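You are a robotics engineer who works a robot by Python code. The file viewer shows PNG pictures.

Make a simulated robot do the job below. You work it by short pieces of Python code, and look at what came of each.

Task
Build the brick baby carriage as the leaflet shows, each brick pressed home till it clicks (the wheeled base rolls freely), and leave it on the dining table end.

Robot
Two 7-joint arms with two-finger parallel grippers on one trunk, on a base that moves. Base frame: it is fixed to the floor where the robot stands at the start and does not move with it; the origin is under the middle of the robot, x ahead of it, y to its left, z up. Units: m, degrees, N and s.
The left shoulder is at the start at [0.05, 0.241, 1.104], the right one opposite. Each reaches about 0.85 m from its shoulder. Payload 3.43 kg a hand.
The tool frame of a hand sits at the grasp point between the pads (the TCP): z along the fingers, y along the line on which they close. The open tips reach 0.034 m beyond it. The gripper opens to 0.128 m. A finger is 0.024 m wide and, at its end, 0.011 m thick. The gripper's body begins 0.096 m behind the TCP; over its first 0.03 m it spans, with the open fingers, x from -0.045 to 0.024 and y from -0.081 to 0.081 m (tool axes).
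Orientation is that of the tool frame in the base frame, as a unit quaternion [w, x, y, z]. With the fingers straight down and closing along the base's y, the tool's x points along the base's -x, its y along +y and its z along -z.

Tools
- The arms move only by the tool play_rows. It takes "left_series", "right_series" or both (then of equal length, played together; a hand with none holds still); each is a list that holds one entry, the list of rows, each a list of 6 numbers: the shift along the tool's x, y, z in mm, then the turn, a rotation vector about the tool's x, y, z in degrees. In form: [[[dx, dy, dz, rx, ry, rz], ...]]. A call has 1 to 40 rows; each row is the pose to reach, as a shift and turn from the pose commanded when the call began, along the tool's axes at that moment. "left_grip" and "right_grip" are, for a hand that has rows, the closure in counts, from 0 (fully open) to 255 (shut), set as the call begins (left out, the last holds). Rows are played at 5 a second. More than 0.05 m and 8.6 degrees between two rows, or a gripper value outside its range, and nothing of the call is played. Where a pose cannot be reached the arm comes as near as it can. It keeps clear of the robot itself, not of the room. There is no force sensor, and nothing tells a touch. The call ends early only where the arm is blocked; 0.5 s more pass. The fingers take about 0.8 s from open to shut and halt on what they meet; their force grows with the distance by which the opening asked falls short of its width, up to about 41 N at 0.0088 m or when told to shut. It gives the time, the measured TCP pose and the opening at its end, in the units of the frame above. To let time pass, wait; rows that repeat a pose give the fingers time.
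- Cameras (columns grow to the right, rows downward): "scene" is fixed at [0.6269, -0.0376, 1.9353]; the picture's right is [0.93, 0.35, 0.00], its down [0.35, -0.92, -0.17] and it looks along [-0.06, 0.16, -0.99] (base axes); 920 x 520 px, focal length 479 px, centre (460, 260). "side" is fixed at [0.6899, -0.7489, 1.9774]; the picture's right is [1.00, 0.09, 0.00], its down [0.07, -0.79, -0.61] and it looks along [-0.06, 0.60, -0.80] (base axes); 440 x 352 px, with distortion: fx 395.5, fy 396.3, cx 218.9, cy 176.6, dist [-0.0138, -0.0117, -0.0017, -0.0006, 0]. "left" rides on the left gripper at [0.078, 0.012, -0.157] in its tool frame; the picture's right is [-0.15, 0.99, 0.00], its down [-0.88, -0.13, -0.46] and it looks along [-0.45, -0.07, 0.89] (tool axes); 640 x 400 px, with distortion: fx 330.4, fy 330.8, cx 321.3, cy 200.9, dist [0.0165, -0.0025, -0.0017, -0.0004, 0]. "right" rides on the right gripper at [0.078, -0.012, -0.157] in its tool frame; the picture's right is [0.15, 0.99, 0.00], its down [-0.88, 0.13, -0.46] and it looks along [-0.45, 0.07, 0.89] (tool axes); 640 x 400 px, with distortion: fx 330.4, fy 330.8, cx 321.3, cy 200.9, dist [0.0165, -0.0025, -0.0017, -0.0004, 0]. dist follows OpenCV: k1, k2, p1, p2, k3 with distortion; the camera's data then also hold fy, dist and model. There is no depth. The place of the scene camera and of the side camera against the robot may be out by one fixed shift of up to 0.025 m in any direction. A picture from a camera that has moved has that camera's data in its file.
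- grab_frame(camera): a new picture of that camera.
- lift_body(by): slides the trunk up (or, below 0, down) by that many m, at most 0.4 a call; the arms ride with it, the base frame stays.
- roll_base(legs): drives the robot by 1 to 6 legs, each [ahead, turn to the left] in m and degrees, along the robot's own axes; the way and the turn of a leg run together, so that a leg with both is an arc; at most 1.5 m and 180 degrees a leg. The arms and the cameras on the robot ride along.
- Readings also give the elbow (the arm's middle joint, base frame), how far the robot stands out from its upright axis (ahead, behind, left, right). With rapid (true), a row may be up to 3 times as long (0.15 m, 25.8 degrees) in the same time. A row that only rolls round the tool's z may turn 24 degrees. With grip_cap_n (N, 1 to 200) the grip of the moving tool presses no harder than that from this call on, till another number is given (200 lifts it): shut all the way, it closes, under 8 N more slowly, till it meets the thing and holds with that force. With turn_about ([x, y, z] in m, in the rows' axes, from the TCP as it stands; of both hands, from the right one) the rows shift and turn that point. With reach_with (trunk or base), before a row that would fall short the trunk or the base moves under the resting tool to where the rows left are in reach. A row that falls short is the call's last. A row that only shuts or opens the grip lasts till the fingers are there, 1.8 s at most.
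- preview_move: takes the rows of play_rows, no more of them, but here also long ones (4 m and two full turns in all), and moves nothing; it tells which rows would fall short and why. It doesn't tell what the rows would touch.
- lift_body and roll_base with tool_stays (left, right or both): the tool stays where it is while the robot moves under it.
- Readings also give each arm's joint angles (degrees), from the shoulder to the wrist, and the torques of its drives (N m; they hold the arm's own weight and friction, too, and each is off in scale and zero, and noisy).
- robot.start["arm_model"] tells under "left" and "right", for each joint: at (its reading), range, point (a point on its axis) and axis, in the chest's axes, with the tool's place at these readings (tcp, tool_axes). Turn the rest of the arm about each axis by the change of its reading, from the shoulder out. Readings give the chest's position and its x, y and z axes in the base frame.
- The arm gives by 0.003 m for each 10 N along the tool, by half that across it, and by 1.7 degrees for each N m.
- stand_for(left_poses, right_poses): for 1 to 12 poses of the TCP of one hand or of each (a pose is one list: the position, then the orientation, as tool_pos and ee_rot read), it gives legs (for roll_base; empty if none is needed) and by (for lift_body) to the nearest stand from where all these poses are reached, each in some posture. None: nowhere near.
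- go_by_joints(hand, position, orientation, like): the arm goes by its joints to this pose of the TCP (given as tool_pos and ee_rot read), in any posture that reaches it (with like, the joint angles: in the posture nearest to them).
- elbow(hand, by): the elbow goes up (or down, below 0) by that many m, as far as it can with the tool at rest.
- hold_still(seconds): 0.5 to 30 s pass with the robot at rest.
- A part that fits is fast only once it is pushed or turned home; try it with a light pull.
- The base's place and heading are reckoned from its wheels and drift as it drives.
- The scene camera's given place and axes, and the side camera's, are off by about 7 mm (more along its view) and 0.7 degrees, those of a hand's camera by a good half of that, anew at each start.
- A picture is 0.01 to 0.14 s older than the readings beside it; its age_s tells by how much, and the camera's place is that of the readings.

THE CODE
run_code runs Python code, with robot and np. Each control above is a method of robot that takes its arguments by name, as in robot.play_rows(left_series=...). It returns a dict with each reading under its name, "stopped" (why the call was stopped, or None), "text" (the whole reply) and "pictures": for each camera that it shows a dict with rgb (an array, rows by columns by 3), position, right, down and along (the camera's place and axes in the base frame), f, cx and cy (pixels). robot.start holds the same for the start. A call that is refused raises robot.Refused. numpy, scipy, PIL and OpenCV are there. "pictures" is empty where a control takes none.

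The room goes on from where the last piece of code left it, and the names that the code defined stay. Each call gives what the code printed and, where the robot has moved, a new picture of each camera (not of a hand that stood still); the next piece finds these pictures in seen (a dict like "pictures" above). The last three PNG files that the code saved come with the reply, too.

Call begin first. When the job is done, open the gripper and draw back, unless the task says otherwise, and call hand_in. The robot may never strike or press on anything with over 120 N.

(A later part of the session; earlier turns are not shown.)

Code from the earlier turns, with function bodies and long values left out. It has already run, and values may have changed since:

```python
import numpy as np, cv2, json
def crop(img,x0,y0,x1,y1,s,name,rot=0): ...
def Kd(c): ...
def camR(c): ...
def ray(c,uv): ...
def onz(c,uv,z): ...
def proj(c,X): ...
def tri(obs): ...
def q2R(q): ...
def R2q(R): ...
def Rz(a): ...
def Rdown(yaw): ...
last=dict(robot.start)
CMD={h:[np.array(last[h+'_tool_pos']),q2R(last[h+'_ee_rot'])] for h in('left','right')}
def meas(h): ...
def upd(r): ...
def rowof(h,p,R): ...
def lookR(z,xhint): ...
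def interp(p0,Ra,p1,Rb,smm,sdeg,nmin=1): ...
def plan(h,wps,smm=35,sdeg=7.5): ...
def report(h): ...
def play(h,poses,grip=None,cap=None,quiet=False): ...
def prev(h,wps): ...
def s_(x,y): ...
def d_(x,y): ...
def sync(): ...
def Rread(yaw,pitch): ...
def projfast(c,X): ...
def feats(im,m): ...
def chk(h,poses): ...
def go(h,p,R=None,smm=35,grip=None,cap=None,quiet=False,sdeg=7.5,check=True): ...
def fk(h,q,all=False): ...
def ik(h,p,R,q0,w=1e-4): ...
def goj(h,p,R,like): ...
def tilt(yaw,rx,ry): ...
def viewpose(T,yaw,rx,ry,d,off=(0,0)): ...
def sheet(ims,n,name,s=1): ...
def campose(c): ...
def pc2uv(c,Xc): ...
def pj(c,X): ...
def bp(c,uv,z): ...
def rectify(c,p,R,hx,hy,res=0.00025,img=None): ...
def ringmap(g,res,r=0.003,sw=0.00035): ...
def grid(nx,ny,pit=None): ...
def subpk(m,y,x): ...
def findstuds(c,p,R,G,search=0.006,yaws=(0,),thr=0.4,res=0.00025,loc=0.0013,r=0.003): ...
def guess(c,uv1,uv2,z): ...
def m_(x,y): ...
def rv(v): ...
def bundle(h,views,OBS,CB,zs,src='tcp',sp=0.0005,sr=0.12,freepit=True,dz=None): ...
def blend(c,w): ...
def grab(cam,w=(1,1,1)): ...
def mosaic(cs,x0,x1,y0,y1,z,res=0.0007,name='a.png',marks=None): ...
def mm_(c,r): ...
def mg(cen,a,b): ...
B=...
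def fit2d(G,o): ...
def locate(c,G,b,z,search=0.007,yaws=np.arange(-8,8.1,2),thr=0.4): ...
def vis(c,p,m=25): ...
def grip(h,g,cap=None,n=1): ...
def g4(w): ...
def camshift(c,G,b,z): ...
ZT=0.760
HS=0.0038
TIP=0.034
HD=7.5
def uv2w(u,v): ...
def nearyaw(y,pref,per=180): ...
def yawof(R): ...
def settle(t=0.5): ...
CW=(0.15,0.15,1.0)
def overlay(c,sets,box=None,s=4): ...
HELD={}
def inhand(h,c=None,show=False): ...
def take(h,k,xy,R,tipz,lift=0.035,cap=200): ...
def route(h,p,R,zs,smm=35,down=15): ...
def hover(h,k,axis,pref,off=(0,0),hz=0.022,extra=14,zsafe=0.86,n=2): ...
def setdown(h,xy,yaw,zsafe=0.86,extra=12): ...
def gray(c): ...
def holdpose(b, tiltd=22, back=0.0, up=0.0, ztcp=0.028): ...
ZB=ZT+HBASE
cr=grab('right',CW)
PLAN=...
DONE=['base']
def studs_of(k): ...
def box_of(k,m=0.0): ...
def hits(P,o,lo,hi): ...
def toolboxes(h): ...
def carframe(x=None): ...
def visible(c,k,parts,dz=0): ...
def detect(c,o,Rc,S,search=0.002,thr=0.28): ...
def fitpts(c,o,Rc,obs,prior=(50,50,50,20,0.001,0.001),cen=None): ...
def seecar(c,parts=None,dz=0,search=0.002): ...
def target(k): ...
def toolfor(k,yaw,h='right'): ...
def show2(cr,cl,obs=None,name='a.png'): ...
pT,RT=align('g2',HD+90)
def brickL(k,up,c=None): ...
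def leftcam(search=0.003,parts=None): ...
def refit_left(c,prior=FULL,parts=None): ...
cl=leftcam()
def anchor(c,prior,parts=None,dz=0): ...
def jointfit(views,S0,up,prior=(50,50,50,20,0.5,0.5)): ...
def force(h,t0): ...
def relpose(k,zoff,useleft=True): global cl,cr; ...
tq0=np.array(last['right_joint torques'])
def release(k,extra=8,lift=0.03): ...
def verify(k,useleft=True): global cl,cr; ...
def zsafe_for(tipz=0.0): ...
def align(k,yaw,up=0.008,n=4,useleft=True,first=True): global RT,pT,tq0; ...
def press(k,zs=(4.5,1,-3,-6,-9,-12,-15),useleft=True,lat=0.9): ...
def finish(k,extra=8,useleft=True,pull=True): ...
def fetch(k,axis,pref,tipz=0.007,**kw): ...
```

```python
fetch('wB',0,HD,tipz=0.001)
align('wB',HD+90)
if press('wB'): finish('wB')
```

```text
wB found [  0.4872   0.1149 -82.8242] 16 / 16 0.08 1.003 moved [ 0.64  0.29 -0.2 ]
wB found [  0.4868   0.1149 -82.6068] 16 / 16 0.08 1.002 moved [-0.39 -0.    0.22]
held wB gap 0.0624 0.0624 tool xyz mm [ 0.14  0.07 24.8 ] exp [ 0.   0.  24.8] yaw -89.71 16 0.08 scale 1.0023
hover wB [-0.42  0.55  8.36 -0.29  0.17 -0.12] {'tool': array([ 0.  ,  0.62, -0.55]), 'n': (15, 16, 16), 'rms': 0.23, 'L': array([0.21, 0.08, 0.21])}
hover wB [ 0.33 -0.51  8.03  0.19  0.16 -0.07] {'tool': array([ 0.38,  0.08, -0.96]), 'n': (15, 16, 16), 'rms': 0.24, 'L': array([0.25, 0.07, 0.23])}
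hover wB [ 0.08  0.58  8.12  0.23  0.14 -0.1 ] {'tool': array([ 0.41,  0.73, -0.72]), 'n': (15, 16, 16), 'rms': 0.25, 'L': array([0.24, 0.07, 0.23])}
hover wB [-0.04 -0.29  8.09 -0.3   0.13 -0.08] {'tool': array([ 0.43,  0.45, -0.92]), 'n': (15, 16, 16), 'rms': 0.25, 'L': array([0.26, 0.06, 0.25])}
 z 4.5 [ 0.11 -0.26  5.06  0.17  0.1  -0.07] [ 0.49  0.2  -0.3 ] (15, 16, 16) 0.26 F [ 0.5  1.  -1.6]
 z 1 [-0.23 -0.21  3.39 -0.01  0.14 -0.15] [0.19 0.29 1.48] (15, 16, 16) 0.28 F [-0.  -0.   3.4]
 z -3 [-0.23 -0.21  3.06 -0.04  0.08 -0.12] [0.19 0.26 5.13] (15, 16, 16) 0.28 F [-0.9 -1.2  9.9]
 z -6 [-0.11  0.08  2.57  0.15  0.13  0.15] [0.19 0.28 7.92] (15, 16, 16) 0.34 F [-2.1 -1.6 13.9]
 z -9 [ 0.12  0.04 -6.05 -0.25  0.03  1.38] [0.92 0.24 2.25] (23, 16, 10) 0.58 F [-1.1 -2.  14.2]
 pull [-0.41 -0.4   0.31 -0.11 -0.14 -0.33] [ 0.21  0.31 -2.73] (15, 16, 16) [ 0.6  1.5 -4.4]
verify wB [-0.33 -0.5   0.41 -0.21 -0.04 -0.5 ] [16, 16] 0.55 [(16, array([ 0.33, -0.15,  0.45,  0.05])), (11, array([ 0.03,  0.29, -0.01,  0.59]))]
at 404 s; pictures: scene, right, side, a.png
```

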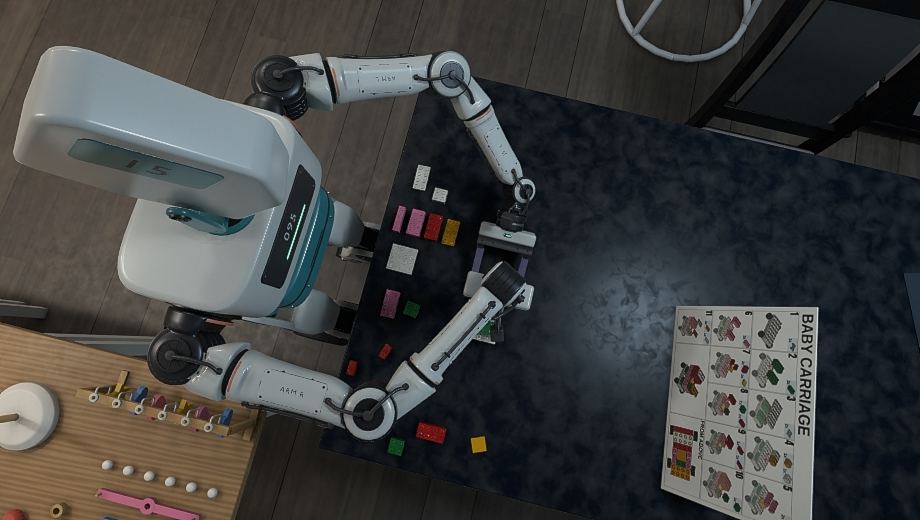

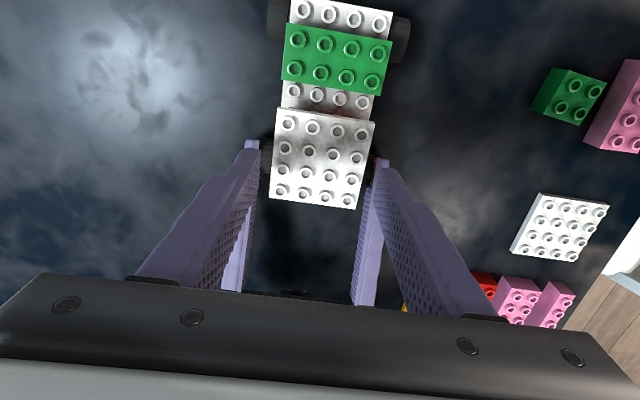

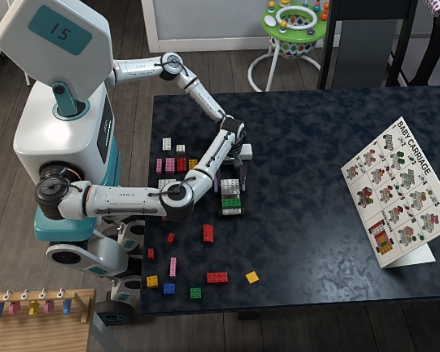

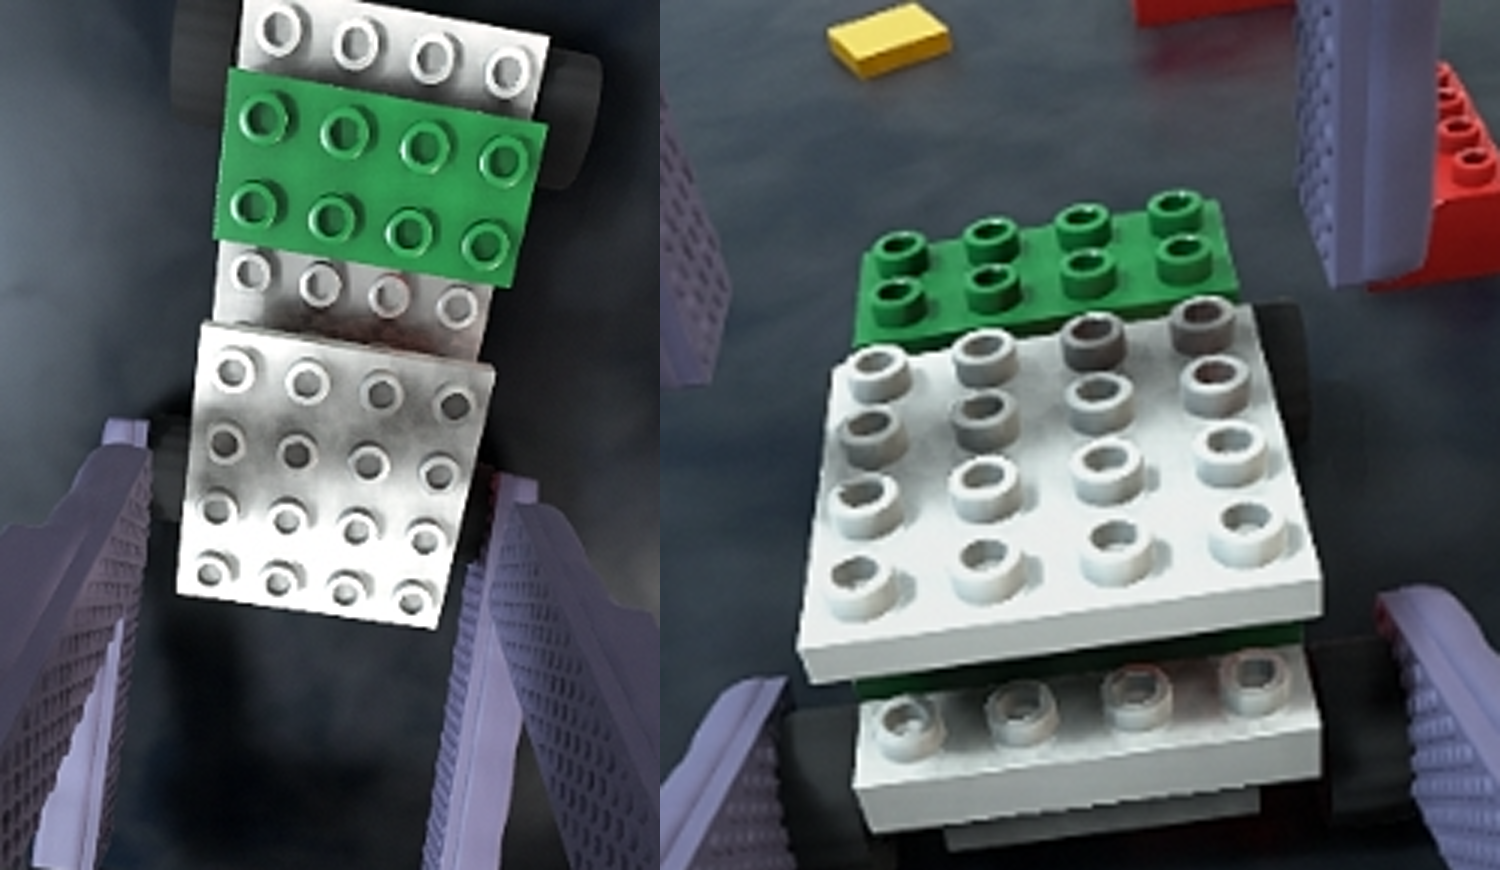

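```python
TOOLR=[None]
def visible(c,k,parts,dz=0):
    o,Rc=carframe();S=studs_of(k);cam=campose(c)[1];ok=np.ones(len(S),bool)
    for off in([.004,0,0],[-.004,0,0],[0,.004,0],[0,-.004,0]):
        Pl=S+off;Pw=Pl@Rc.T+o
        for m in parts:
            if m!=k: ok&=~hits(Pl,Rc.T@(cam-o),*box_of(m,0.0005))
        for h in('left','right'):
            p,R=CMD[h]
            if h=='right': p=np.r_[p[:2],max(p[2],last['right_tool_pos'][2]-0.0005)]
            for lo,hi in toolboxes(h): ok&=~hits((Pw-p)@R,R.T@(cam-p),lo,hi)
    if c['hand']=='left' and k=='base' and 'wB' in parts: ok[:]=False
    return S[ok]
go('right',pT+[0,0,0.07],RT,quiet=True);settle()
o,Rc=carframe()
cl=leftcam();cr=grab('right',(0,0,1))
for c in(cl,cr):
    for k in DONE:
        S=visible(c,k,DONE);ob=detect(c,o,Rc,S,0.003)
        if len(ob)>2: print(c['hand'],k,len(S),len(ob),*[np.round(a,2) for a in fitpts(c,o,Rc,ob,cen=studs_of(k).mean(0))])
verify('wB')
```

```text
left g1 8 8 [-0.19  0.03  0.09 -0.35 -0.   -0.  ] 0.1
left wB 16 16 [-0.15  0.05  0.01  0.06 -0.   -0.  ] 0.1
right base 8 8 [ 0.46 -0.37  0.94 -0.02 -0.   -0.  ] 0.1
right g1 8 8 [ 0.37 -0.32  1.4   0.07  0.   -0.  ] 0.06
right wB 16 16 [ 0.38 -0.35  0.63  0.06 -0.    0.  ] 0.08
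verify wB [-0.14  0.11 -0.22  0.18  0.14  0.02] [16, 16] 0.22 [(16, array([ 0.45, -0.35,  1.18,  0.01])), (8, array([-0.18, -0.12,  0.1 , -0.17]))]
at 405 s; pictures: scene, right, side, a.png
```

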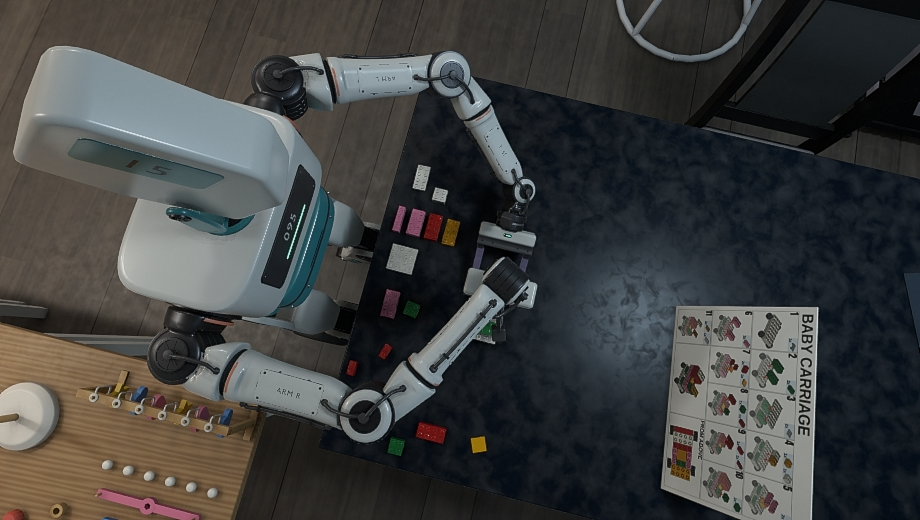

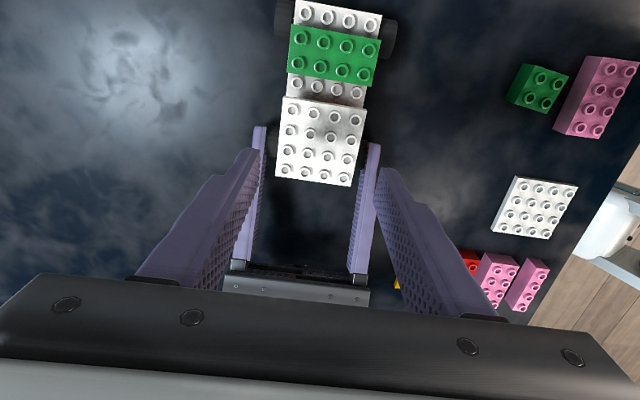

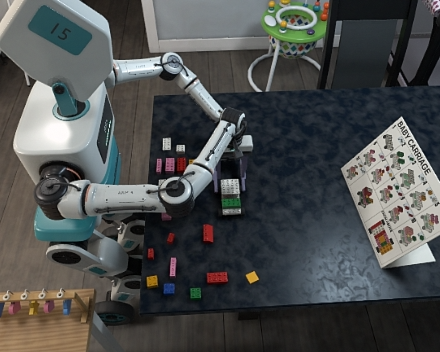

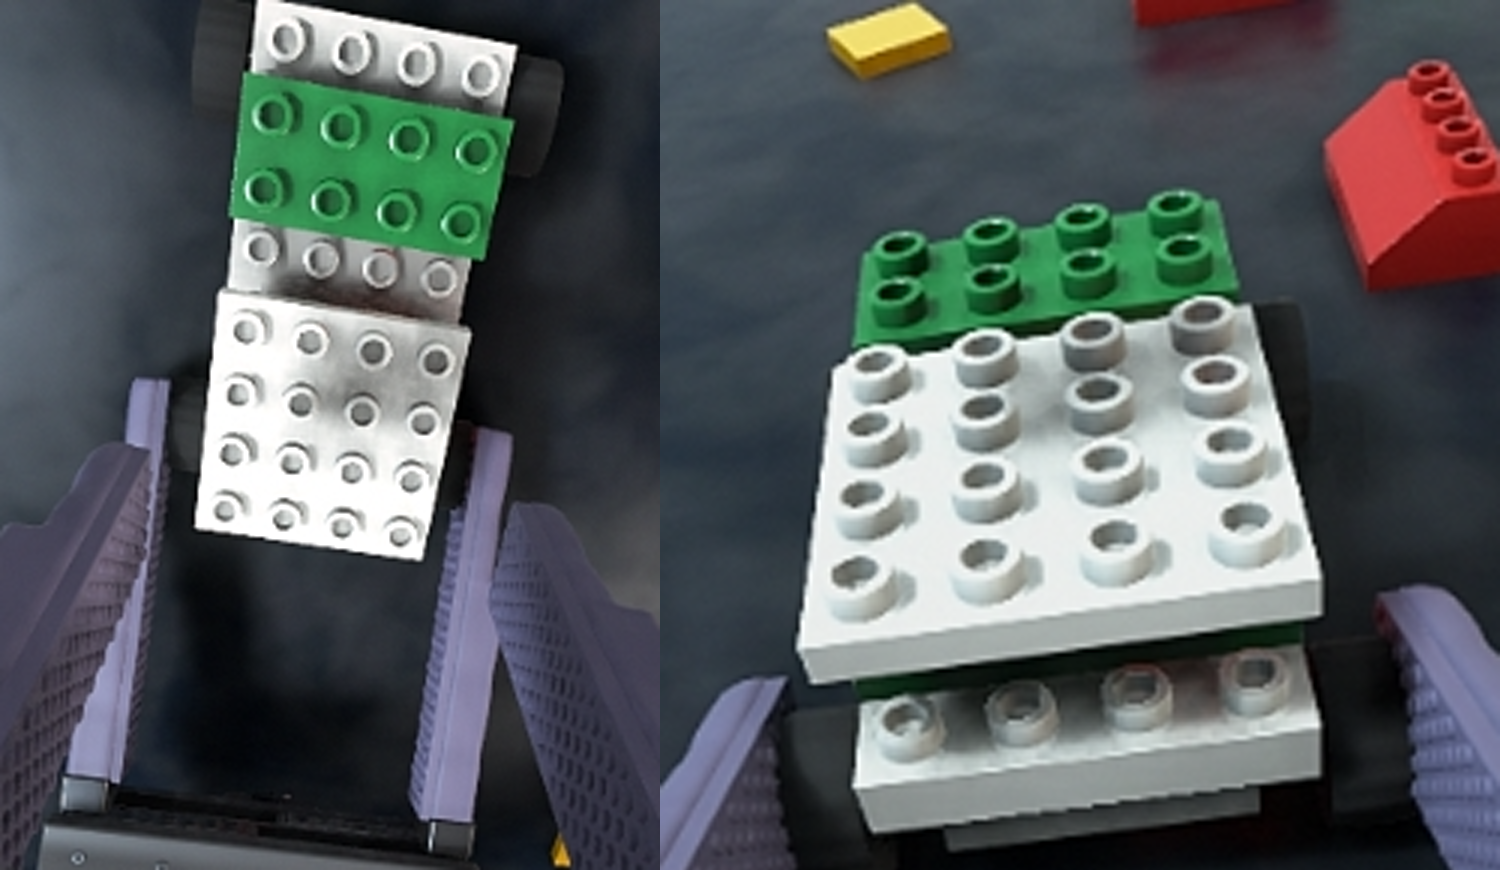

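```python
LP_=(0.15,0.15,0.15,0.06,0.06,0.06)
def relpose(k,zoff,useleft=True):
    global cr,cl
    o,Rc=carframe();cr=grab('right',(1,1,0));cr['tR']=CMD['right'][1].copy()
    zm=cr['tp'][2]-CMD['right'][0][2];cr['tp']=CMD['right'][0]+[0,0,zm if abs(zm)>0.0014 else 0];dzm=cr['tp'][2]-CMD['right'][0][2]
    x,n,e=anchor(cr,(50,50,2,20,0.15,0.15));up=zoff+dzm-(x[2]*1e-3 if x is not None else 0);S=studs_of(k)
    tool=Rc.T@(cr['tp']-CMD['right'][0])*1000;lat=Rc@np.r_[(Rc.T@(cr['tp']-pT))[:2],0]
    vs_=[(cr,detect(cr,o+lat+[0,0,up+0.0004],Rc,S,search=0.002,thr=0.22))]
    cl=leftcam();xl=None
    if useleft:
        xl,nl,el=anchor(cl,LP_)
        vs_.append((cl,detect(cl,o+lat+[0,0,up+0.0004],Rc,S,search=0.002,thr=0.25)))
    y,e2=jointfit(vs_,S,up)
    return y,dict(tool=np.round(tool,2),n=(n,)+tuple(len(v[1]) for v in vs_),rms=round(e2,2),L=None if xl is None else np.round(xl[:3],2))
def align(k,yaw,up=0.008,n=3,useleft=True,first=True,away=(0,0)):
    global pT,RT,tq0
    h='right';Rc=carframe()[1];aw=Rc@np.r_[away,0]*1e-3
    if first:
        pT,RT=toolfor(k,yaw)
        ps=route(h,pT+aw+[0,0,up+0.005],RT,zsafe_for(HELD[h]['tipz']),down=12)+[(pT+aw+[0,0,up],RT)];chk(h,ps);play(h,ps,quiet=True)
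    for it in range(n):
        settle();y,inf=relpose(k,up,useleft);y[:2]-=away;print('hover',k,np.round(y,2),inf)
        if np.hypot(y[0],y[1])>3 or abs(y[3])>2.5 or inf['rms']>0.6: show2(cr,cl);raise RuntimeError('odd measure')
        g=1/(it+1);cen=target(k);dR=Rz(-y[3]*0.6*g)
        pT=cen+dR@(pT-cen)-g*Rc@np.r_[y[:2],0]*1e-3;RT=dR@RT
        if (np.hypot(y[0],y[1])<0.3 and abs(y[3])<0.35) or it==n-1: break
        play(h,[(pT+aw+[0,0,up+0.005],RT)]*2+[(pT+aw+[0,0,up],RT)],quiet=True)
    tq0=np.array(last['right_joint torques']);show2(cr,cl);return y
def press(k,zs=(1,-3,-6,-9,-12,-15),useleft=True,lat=0.9,away=(0,0),z1=5.0):
    Rc=carframe()[1];aw=Rc@np.r_[away,0]*1e-3
    for z in (z1,)+tuple(zs):
        go('right',pT+aw*(z==z1)+[0,0,z*1e-3],RT,quiet=True,check=False,smm=4.3);settle()
        y,inf=relpose(k,z*1e-3,useleft);F=force('right',tq0);print(' z',z,np.round(y,2),inf['tool'],inf['n'],inf['rms'],'F',np.round(F,1))
        if -1<y[2]<0.8 and z<0: return True
        if (z<2 and (np.hypot(y[0],y[1])>lat or y[2]>4.6)) or F[2]>42 or y[2]<-1 or (z==z1 and F[2]>4): break
    show2(cr,cl);return False
def verify(k,useleft=True):
    global cr,cl
    o,Rc=carframe();cr=grab('right',(0,0,1));parts=[m for m in DONE if m!=k]
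    vs_=[];cl=leftcam();inf=[]
    for c,pr in[(cr,(50,50,2,20,0.15,0.15))]+[(cl,LP_)]*useleft:
        obs=[]
        for m in parts: obs+=detect(c,o,Rc,visible(c,m,parts+[k]),0.003)
        if len(obs)>=3:
            x,e=fitpts(c,o,Rc,obs,prior=pr);Rm=rv(np.radians([x[4],x[5],x[3]]));pl=Rc.T@(c['tp']-o);Rl=Rc.T@c['tR']
            c['tp'],c['tR']=o+Rc@Rm.T@(pl-x[:3]*1e-3),Rc@Rm.T@Rl;inf.append((len(obs),np.round(x[:4],2)))
        vs_.append((c,detect(c,o+[0,0,0.0005],Rc,visible(c,k,parts+[k]),search=0.003,thr=0.25)))
    y,e=jointfit(vs_,studs_of(k),0);print('verify',k,np.round(y,2),[len(v[1]) for v in vs_],round(e,2),inf);show2(cr,cl);return y
fetch('wA',0,HD,tipz=0.001)
align('wA',HD+90,up=0.009,away=(-0.8,0))
if press('wA',away=(-0.8,0)): finish('wA')
```

```text
wA found [  0.4079   0.1049 -82.7583] 16 / 16 0.07 1.001 moved [ 0.54  0.42 -0.3 ]
wA found [  0.4075   0.105  -82.6175] 16 / 16 0.06 1.001 moved [-0.42  0.09  0.14]
held wA gap 0.0625 0.0625 tool xyz mm [-0.56  0.02 24.8 ] exp [ 0.   0.  24.8] yaw -90.0 16 0.06 scale 0.9996
hover wA [ 0.14 -0.01  8.95 -0.22 -0.14  0.37] {'tool': array([ 0.26,  0.1 , -0.26]), 'n': (8, 16, 16), 'rms': 0.16, 'L': array([-0.09, -0.02, -0.01])}
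 z 5.0 [-0.49  0.02  4.93 -0.14 -0.09  0.36] [ 0.51  0.08 -0.03] (12, 16, 16) 0.15 F [0.6 0.6 0.4]
 z 1 [ 0.05  0.1   3.44 -0.1   0.22  0.4 ] [0.33 0.17 2.28] (9, 16, 16) 0.17 F [-0.9 -0.6  6.2]
 z -3 [ 0.02  0.1   3.35 -0.12  0.16  0.37] [0.2  0.17 6.33] (8, 16, 16) 0.17 F [-2.  -1.4 11.7]
 z -6 [ 0.06  0.07  3.15 -0.16  0.2   0.44] [0.32 0.11 9.1 ] (12, 16, 16) 0.16 F [-3.2 -2.8 16.6]
 z -9 [ 0.08 -0.    2.73 -0.14 -0.03  0.28] [ 0.24  0.03 11.79] (8, 16, 16) 0.16 F [-2.3 -1.2 22.2]
 z -12 [ 0.07 -0.01  0.02 -0.11  0.09  0.26] [ 0.2   0.05 12.06] (8, 16, 16) 0.15 F [-2.3 -1.8 23.4]
 pull [ 0.07 -0.02  0.04 -0.09  0.07  0.27] [ 0.26  0.05 -1.62] (12, 16, 16) [-0.1 -0.5 -1. ]
verify wA [ 0.08  0.02 -0.02 -0.13  0.1   0.19] [16, 16] 0.12 [(16, array([-0.01, -0.55, -0.02,  0.23])), (16, array([-0.07, -0.03,  0.03,  0.09]))]
at 433 s; pictures: scene, right, side, a.png
```

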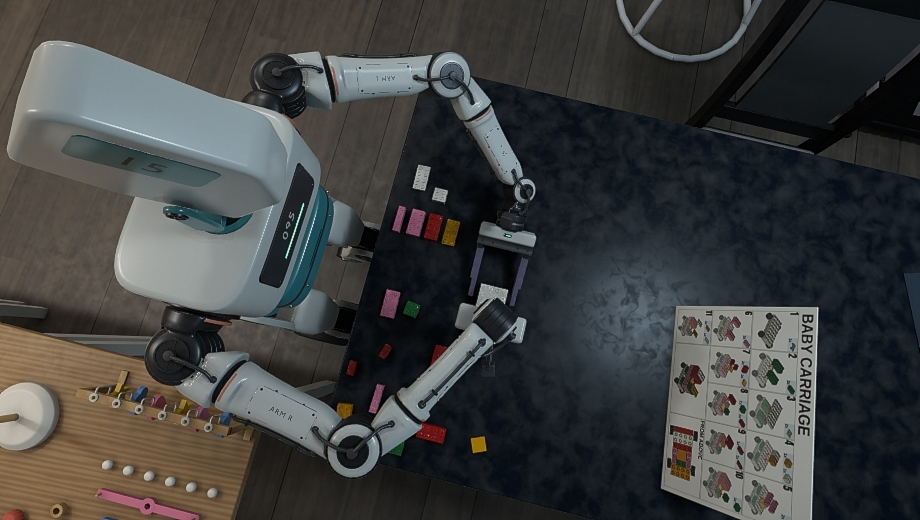

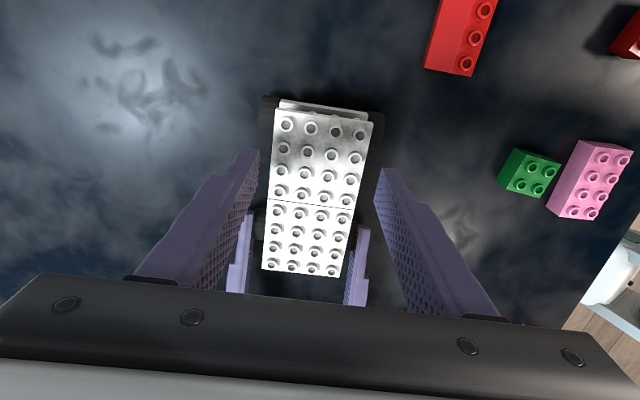

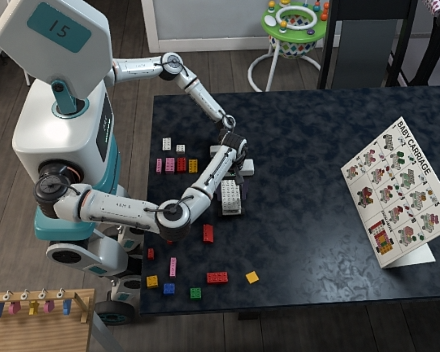

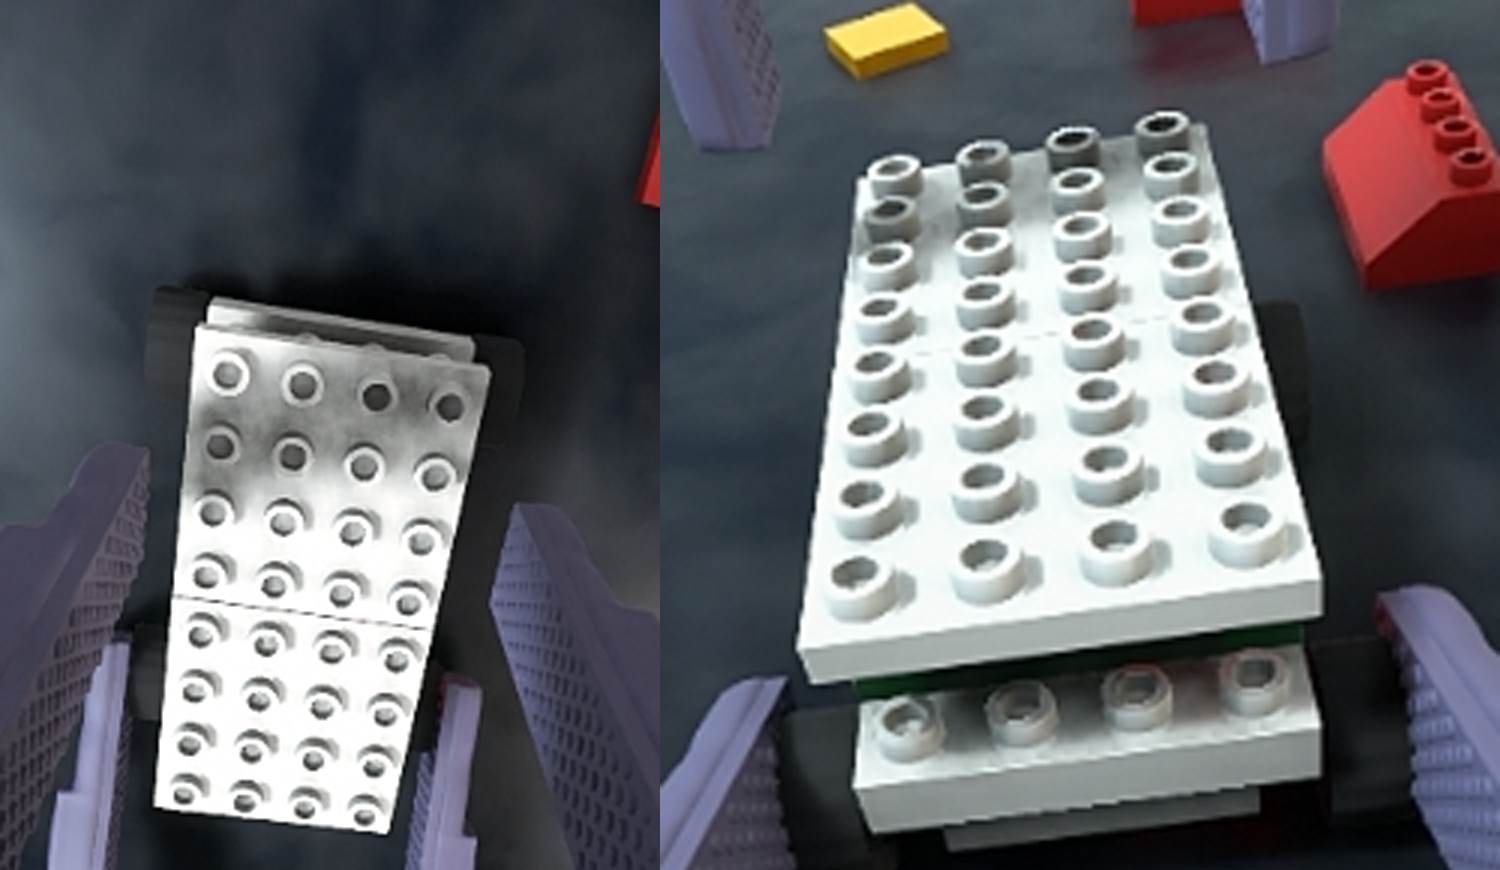

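```python
fetch('w22',0,HD)
align('w22',HD+90)
if press('w22',zs=(1,-2,-5,-8,-11,-14)): finish('w22')
```

```text
Traceback (most recent call last):
  File "code54", line 2, in <module>
    fetch('w22',0,HD)
    ~~~~~^^^^^^^^^^^^
  File "code50", line 32, in fetch
    xy,R,wid=hover('right',k,axis,pref,zsafe=zsafe_for(),**kw);take('right',k,xy,R,tipz)
             ~~~~~^^^^^^^^^^^^^^^^^^^^^^^^^^^^^^^^^^^^^^^^^^^^
  File "code35", line 24, in hover
    ps=route(h,p,R,zsafe);chk(h,ps);play(h,ps,grip=g4(wid+extra),quiet=True)
                          ~~~^^^^^^
  File "code14", line 6, in chk
    if 'every row is in reach' not in t: raise RuntimeError('preview: '+t)
                                         ^^^^^^^^^^^^^^^^^^^^^^^^^^^^^^^^^
RuntimeError: preview: right hand would fall short: row 12, 13, 14, 15, 16, 17 (row 12: the arm would meet the robot's body; short by 0.014 m and 4.0 degrees; no clear posture reaches the last pose from here; it does with the tool turned by [15.0, 2.0, 0.0] degrees about the base axes; with reach_with the robot looks for a place from which the rows are in reach)
at 433 s; pictures: scene, side
```

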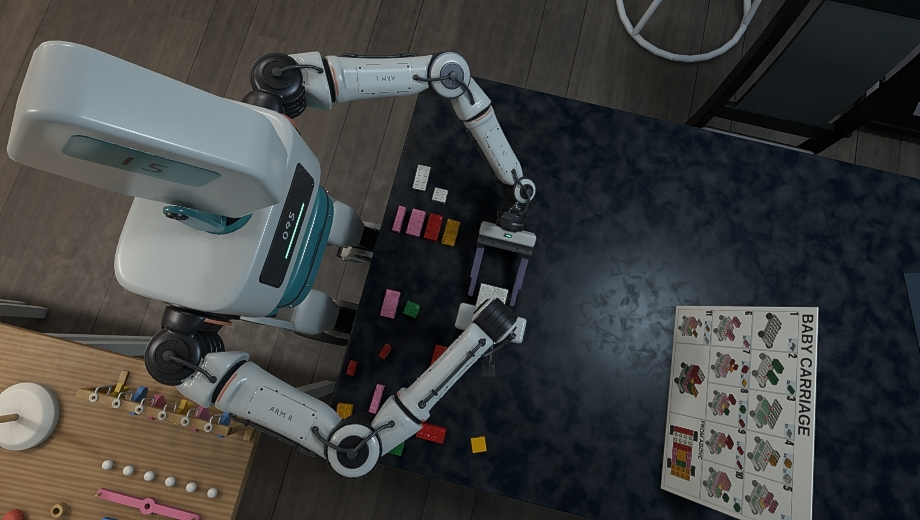

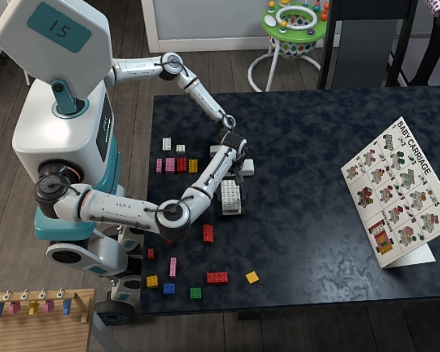

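```python
for k,yaws in[('w22',(97.5,)),('wP',(9.5,189.5)),('p14a',(7.5,187.5)),('pA',(7.5,187.5)),('r1',(7.5,187.5)),('yP',(7.5,187.5))]:
    for yw in yaws:
        p=np.r_[B[k][3][:2],0.80];ps=route('right',p,Rdown(yw),0.88)
        try: chk('right',ps);print(k,yw,'ok')
        except RuntimeError as e: print(k,yw,len(ps),str(e)[:260])
```

```text
w22 97.5 19 preview: right hand would fall short: row 11, 12, 13, 14, 15, 16, 17, 18, 19 (row 11: the arm would meet the robot's body; short by 0.01 m and 0.0 degrees; no clear posture reaches the last pose from here; it does with the tool turned by [15.0, 2.0, 0.0] degre
wP 9.5 21 preview: right hand would fall short: row 12, 13, 14, 15, 16, 17, 18, 19, 20, 21 (row 12: the arm would meet the robot's body; short by 0.028 m and 6.0 degrees; no clear posture reaches the last pose from here; it does with the tool turned by [30.0, 5.0, 0.0] 
wP 189.5 21 preview: right hand would fall short: row 12, 13, 14, 15, 16, 17, 18, 19, 20, 21 (row 12: the arm would meet the robot's body; short by 0.026 m and 6.0 degrees; no clear posture reaches the last pose from here; it does with the tool turned by [30.0, 5.0, 0.0] 
p14a 7.5 ok
p14a 187.5 ok
pA 7.5 ok
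pA 187.5 ok
r1 7.5 ok
r1 187.5 ok
yP 7.5 ok
yP 187.5 ok
at 433 s; pictures: scene, side
```

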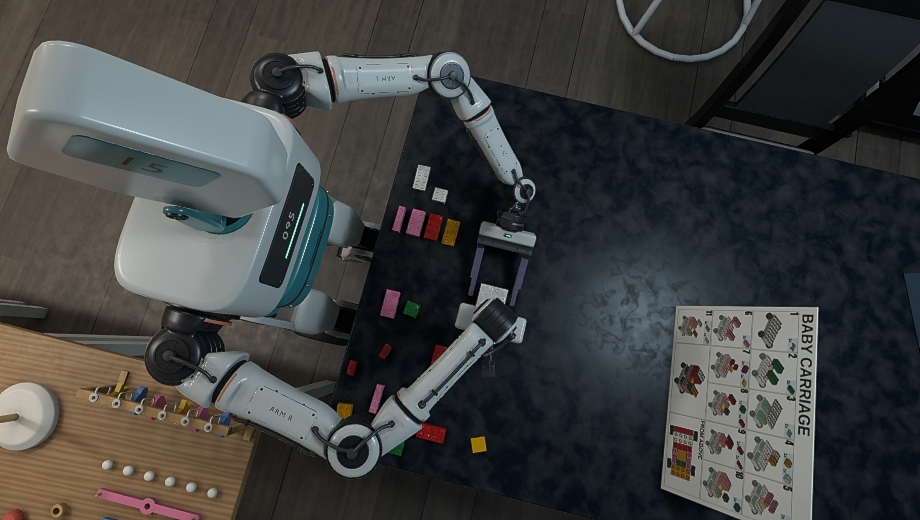

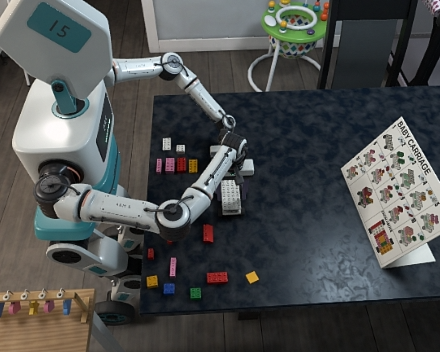

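```python
ps=route('right',[0.50,-0.24,0.90],Rdown(20),0.90);chk('right',ps);play('right',ps,grip=0,quiet=True);settle()
c=grab('right',CW)
for k in('y22','r12b','r12a','p14b','g22b','blue','r2'):
    nx,ny,hh,b=B[k];bb,o_,e=locate(c,grid(nx,ny),b,ZT+hh+HS,search=0.012,yaws=np.arange(-20,21,4),thr=0.25);print(k,b,bb,len(o_),e)
grip('left',g4(116));settle()
b=B['base'][3]
w=[holdpose(b,back=0.03)+(8,),holdpose(b,back=0.06,up=0.01)+(15,),holdpose(b,back=0.08,up=0.10),(np.array([0.61,0.33,0.90]),Rdown(-82.5))]
ps=plan('left',w);chk('left',ps);play('left',ps)
print(last['chest position'],last['trunk travel left (down, up)'])
```

```text
y22 [  0.422   -0.277  -82.2348] [  0.4253  -0.2748 -74.8   ] 4 (np.float64(0.06), np.float64(0.999))
r12b [  0.401   -0.1797 -80.5377] [  0.4022  -0.1796 -81.2418] 2 (np.float64(0.0), np.float64(1.0))
r12a [  0.4577  -0.1174 -95.1944] [  0.4594  -0.1157 -98.7241] 2 (np.float64(0.03), np.float64(0.996))
p14b [  0.4829  -0.2203 -84.0355] [  0.4836  -0.2216 -83.8765] 4 (np.float64(0.05), np.float64(0.998))
g22b [  0.5683  -0.3022 -79.6952] [  0.5676  -0.3019 -81.1806] 4 (np.float64(0.29), np.float64(1.006))
blue [  0.4829  -0.305  -82.2348] [  0.4826  -0.2946 -83.5633] 4 (np.float64(0.06), np.float64(1.002))
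r2 [   0.6299   -0.2448 -173.1909] [   0.6302   -0.2444 -171.9898] 8 (np.float64(0.08), np.float64(1.003))
left pos [0.6112 0.3299 0.9011] err mm [ 1.2 -0.1  1.1] rot err [-0.18  0.31  0.04] gap 0.1157 J [110.6, 39.5, -121.2, 87.8, 107.4, -73.8, -48.6] t 444.3
[0.1316, 0.017, 1.1372] [-0.308, 0.093]
at 444 s; pictures: scene, right, left, side
```

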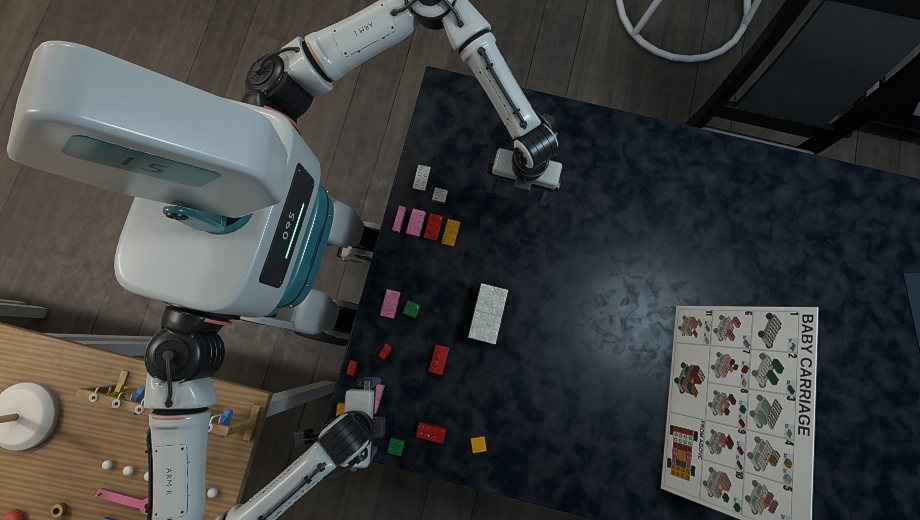

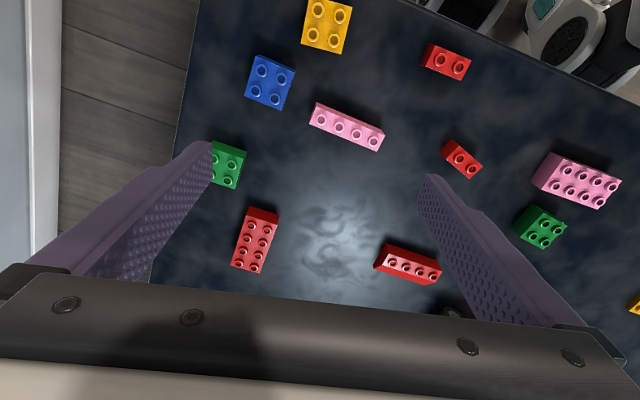

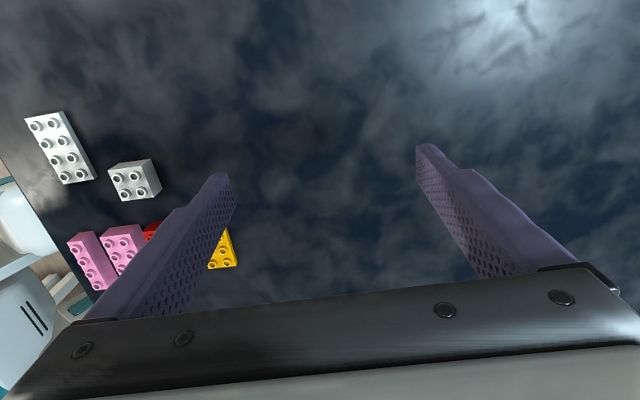

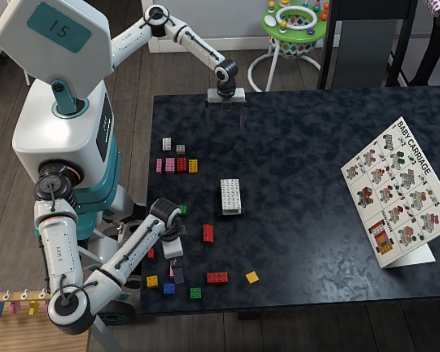

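```python
for k in('y22','r12b','r12a','p14b','g22b','blue','r2'):
    nx,ny,hh,b=B[k];bb,o_,e=locate(c,grid(nx,ny),b,ZT+hh+HS,search=0.012,yaws=np.arange(-20,21,4),thr=0.25);B[k][3]=bb
xy,R,wid=hover('left','w22',0,0); take('left','w22',xy,R,0.007); setdown('left',uv2w(0.375,0.05),HD)
xy,R,wid=hover('left','wP',0,0); take('left','wP',xy,R,0.001); setdown('left',uv2w(0.315,0.05),HD)
ps=route('left',[0.61,0.33,0.90],Rdown(-82.5),0.88);chk('left',ps);play('left',ps,grip=g4(116),quiet=True)
for k,yaws in[('y22',(15,105)),('r12b',(99,-81,9)),('r12a',(81,)),('p14b',(6,186)),('tile',(30,120)),('pB',(8,)),('r2',(98,))]:
    for yw in yaws:
        p=np.r_[B[k][3][:2],0.84];ps=route('right',p,Rdown(yw),0.87)+[(p-[0,0,0.04],Rdown(yw))]
        try: chk('right',ps);print(k,yw,'ok')
        except RuntimeError as e: print(k,yw,len(ps),str(e)[:260])
print(last['chest position'])
```

```text
w22 found [  0.4336   0.2876 -83.0912] 4 / 4 0.07 1.004 moved [ 0.18  0.11 -0.28]
w22 found [  0.4331   0.2874 -82.7994] 4 / 4 0.05 1.002 moved [-0.51 -0.21  0.29]
held w22 gap 0.0308 0.0308 tool xyz mm [ 0.34  0.15 18.  ] exp [ 0.  0. 18.] yaw -90.24 4 0.1 scale 1.0047
set w22 [  0.4967   0.116  -82.3525] 4 0.06 off [ 0.43  0.02 -0.1 ]
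wP found [  0.3705   0.3164 -80.2662] 8 / 8 0.05 1.0 moved [-0.87  0.15  0.21]
wP found [  0.3704   0.3167 -80.4606] 8 / 8 0.08 1.001 moved [-0.03  0.31 -0.19]
held wP gap 0.0625 0.0625 tool xyz mm [ 0.49  0.11 24.8 ] exp [ 0.   0.  24.8] yaw -89.99 8 0.06 scale 1.001
set wP [  0.4374   0.1074 -82.6081] 8 0.07 off [ 0.63 -0.74 -0.1 ]
y22 15 ok
y22 105 ok
r12b 99 15 preview: right hand would fall short: row 10, 11, 12, 13, 14, 15 (row 10: joint 4 at its end (1 is at the shoulder); short by 0.016 m and 6.0 degrees; the last pose is in reach with the trunk moved by 0.05 m; with reach_with the robot looks for a place from wh
r12b -81 18 preview: right hand would fall short: row 12, 13, 14, 15, 16, 17, 18 (row 12: joint 4 at its end (1 is at the shoulder); short by 0.005 m and 2.0 degrees; the last pose is in reach with the trunk moved by 0.05 m; with reach_with the robot looks for a place fro
r12b 9 8 preview: right hand would fall short: row 4, 5, 6, 7, 8 (row 4: joint 4 at its end (1 is at the shoulder); short by 0.035 m and 2.0 degrees; the last pose is in reach with the trunk moved by 0.05 m; with reach_with the robot looks for a place from which the ro
r12a 81 ok
p14b 6 ok
p14b 186 ok
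tile 30 ok
tile 120 ok
pB 8 ok
r2 98 ok
[0.1314, 0.0167, 1.141]
at 481 s; pictures: scene, side, a.png
```

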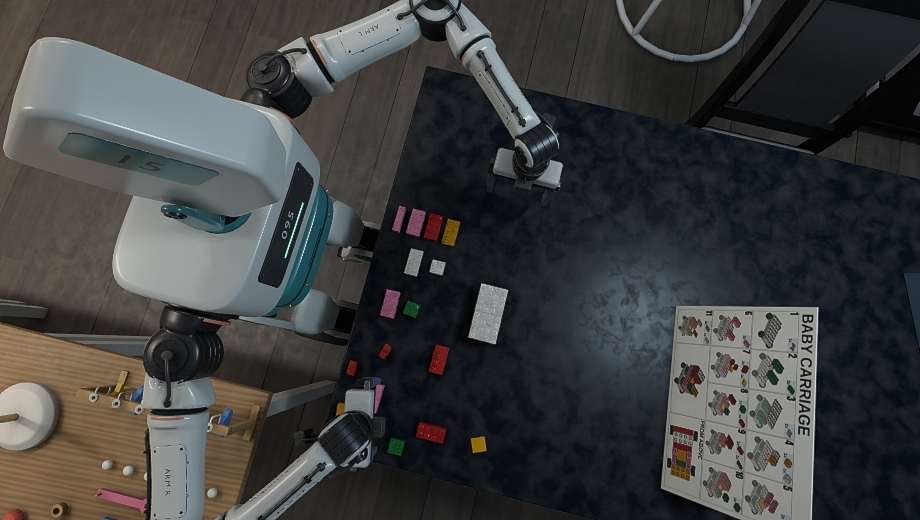

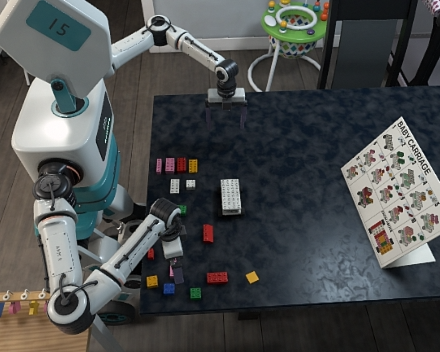

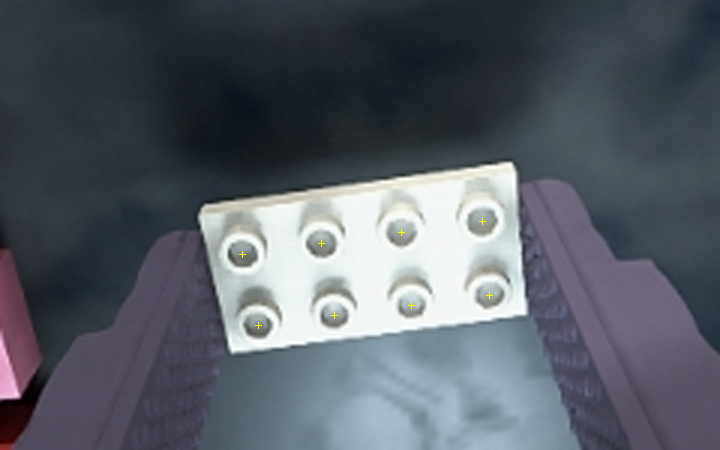

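```python
r=upd(robot.lift_body(by=0.07,tool_stays='both'));print(r['stopped'],last['chest position']);report('left');report('right')
xy,R,wid=hover('right','r12b',1,99,zsafe=0.85,hz=0.015); take('right','r12b',xy,R,0.007); setdown('right',np.array([0.535,-0.175]),HD+90,zsafe=0.845)
```

```text
None [0.1324, 0.0173, 1.208]
left pos [0.6114 0.3311 0.9008] err mm [1.4 1.1 0.8] rot err [0.08 0.09 0.04] gap 0.1156 J [91.5, 42.1, -105.3, 86.3, 92.0, -75.9, -46.1] t 482.8
right pos [ 0.5009 -0.2402  0.8996] err mm [ 0.9 -0.2 -0.4] rot err [0.09 0.13 0.04] gap 0.1279 J [77.2, 74.8, -91.8, 129.0, 78.5, -81.2, 42.5] t 482.8
r12b found [  0.402   -0.18   -81.8279] 2 / 2 0.04 1.004 moved [-0.21 -0.37 -0.59]
r12b found [  0.4018  -0.18   -81.7847] 2 / 2 0.02 1.002 moved [-0.19 -0.06  0.04]
held r12b gap 0.0142 0.0142 tool xyz mm [-0.83 -0.61 18.  ] exp [ 0.  0. 18.] yaw 5.87 2 0.51 scale 1.0636
set r12b [  0.5341  -0.1744 -83.4803] 2 0.03 off [-0.86  0.57  4.89]
at 498 s; pictures: scene, right, side, a.png
```

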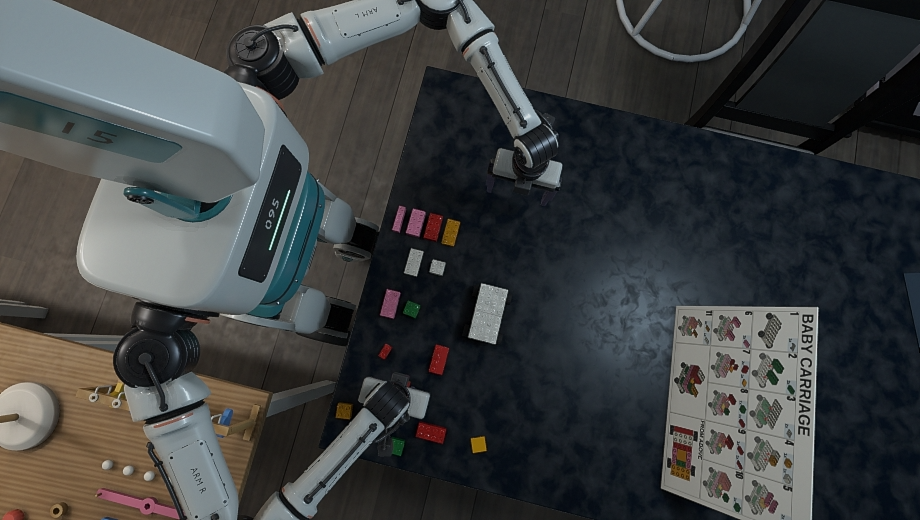

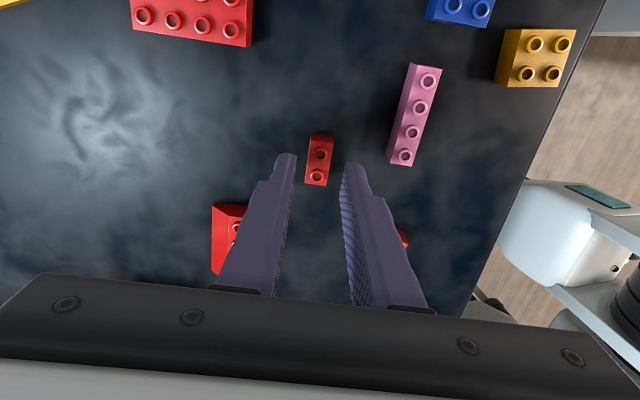

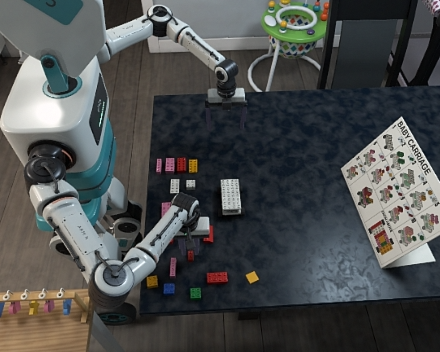

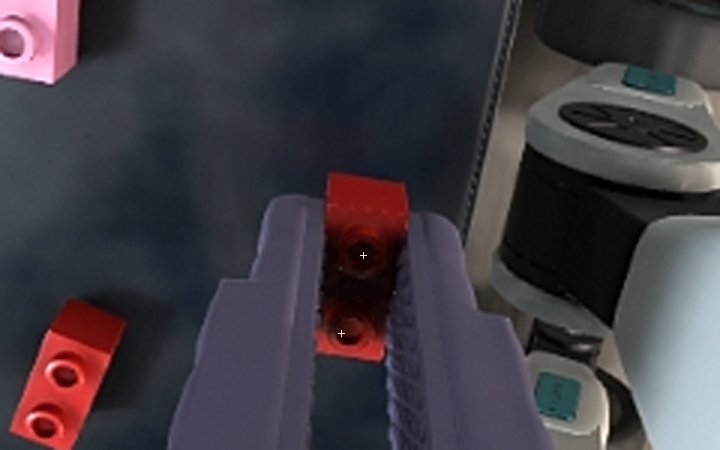

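```python
ps=route('right',np.r_[uv2w(0.50,-0.08),0.90],Rdown(HD+90),0.89);chk('right',ps);play('right',ps,grip=g4(80),quiet=True)
r=upd(robot.lift_body(by=-0.09,tool_stays='both'));print(r['stopped'],last['chest position']);report('left');report('right')
settle();cr=grab('right',CW);o,Rc=carframe();x,e=fitpts(cr,o,Rc,seecar(cr,search=0.004));print('car',np.round(x,2),e)
B['base'][3]=B['base'][3]+np.r_[(Rc@x[:3])[:2]*1e-3,x[3]];b=B['base'][3]
w=[holdpose(b,back=0.08,up=0.10),holdpose(b,back=0.06,up=0.01),holdpose(b,back=0.04)+(10,),holdpose(b)+(8,)]
ps=plan('left',w);chk('left',ps);play('left',ps);settle()
cl=grab('left',CW);o,Rc=carframe();x,e=fitpts(cl,o,Rc,seecar(cl,search=0.004));print('car from left',np.round(x,2),e)
```

```text
None [0.1306, 0.0184, 1.1174]
left pos [0.6117 0.3313 0.9014] err mm [1.7 1.3 1.4] rot err [0.   0.   0.04] gap 0.1156 J [100.0, 43.3, -101.4, 87.8, 97.4, -85.9, -46.4] t 502.3
right pos [0.6383 0.0029 0.9   ] err mm [ 1.1 -0.5  0. ] rot err [ 0.01 -0.16 -0.28] gap 0.0792 J [91.0, 21.8, -88.2, 84.5, 90.6, -92.2, -27.1] t 502.3
car [ 0.42  0.79 -0.06  0.15 -0.   -0.  ] 0.08722573595503255
Traceback (most recent call last):
  File "code59", line 7, in <module>
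    ps=plan('left',w);chk('left',ps);play('left',ps);settle()
                      ~~~^^^^^^^^^^^
  File "code14", line 6, in chk
    if 'every row is in reach' not in t: raise RuntimeError('preview: '+t)
                                         ^^^^^^^^^^^^^^^^^^^^^^^^^^^^^^^^^
RuntimeError: preview: left hand would fall short: row 17, 18, 19, 20, 21, 22, 23, 24, 25, 26, 27, 28, 29, 30, 31, 32, 33, 34, 35, 36 (row 17: joint 7 at its end (1 is at the shoulder); short by 0.005 m and 7.0 degrees; another posture of the arm reaches the last pose; with reach_with the robot looks for a place from which the rows are in reach)
at 503 s; pictures: scene, right, side
```

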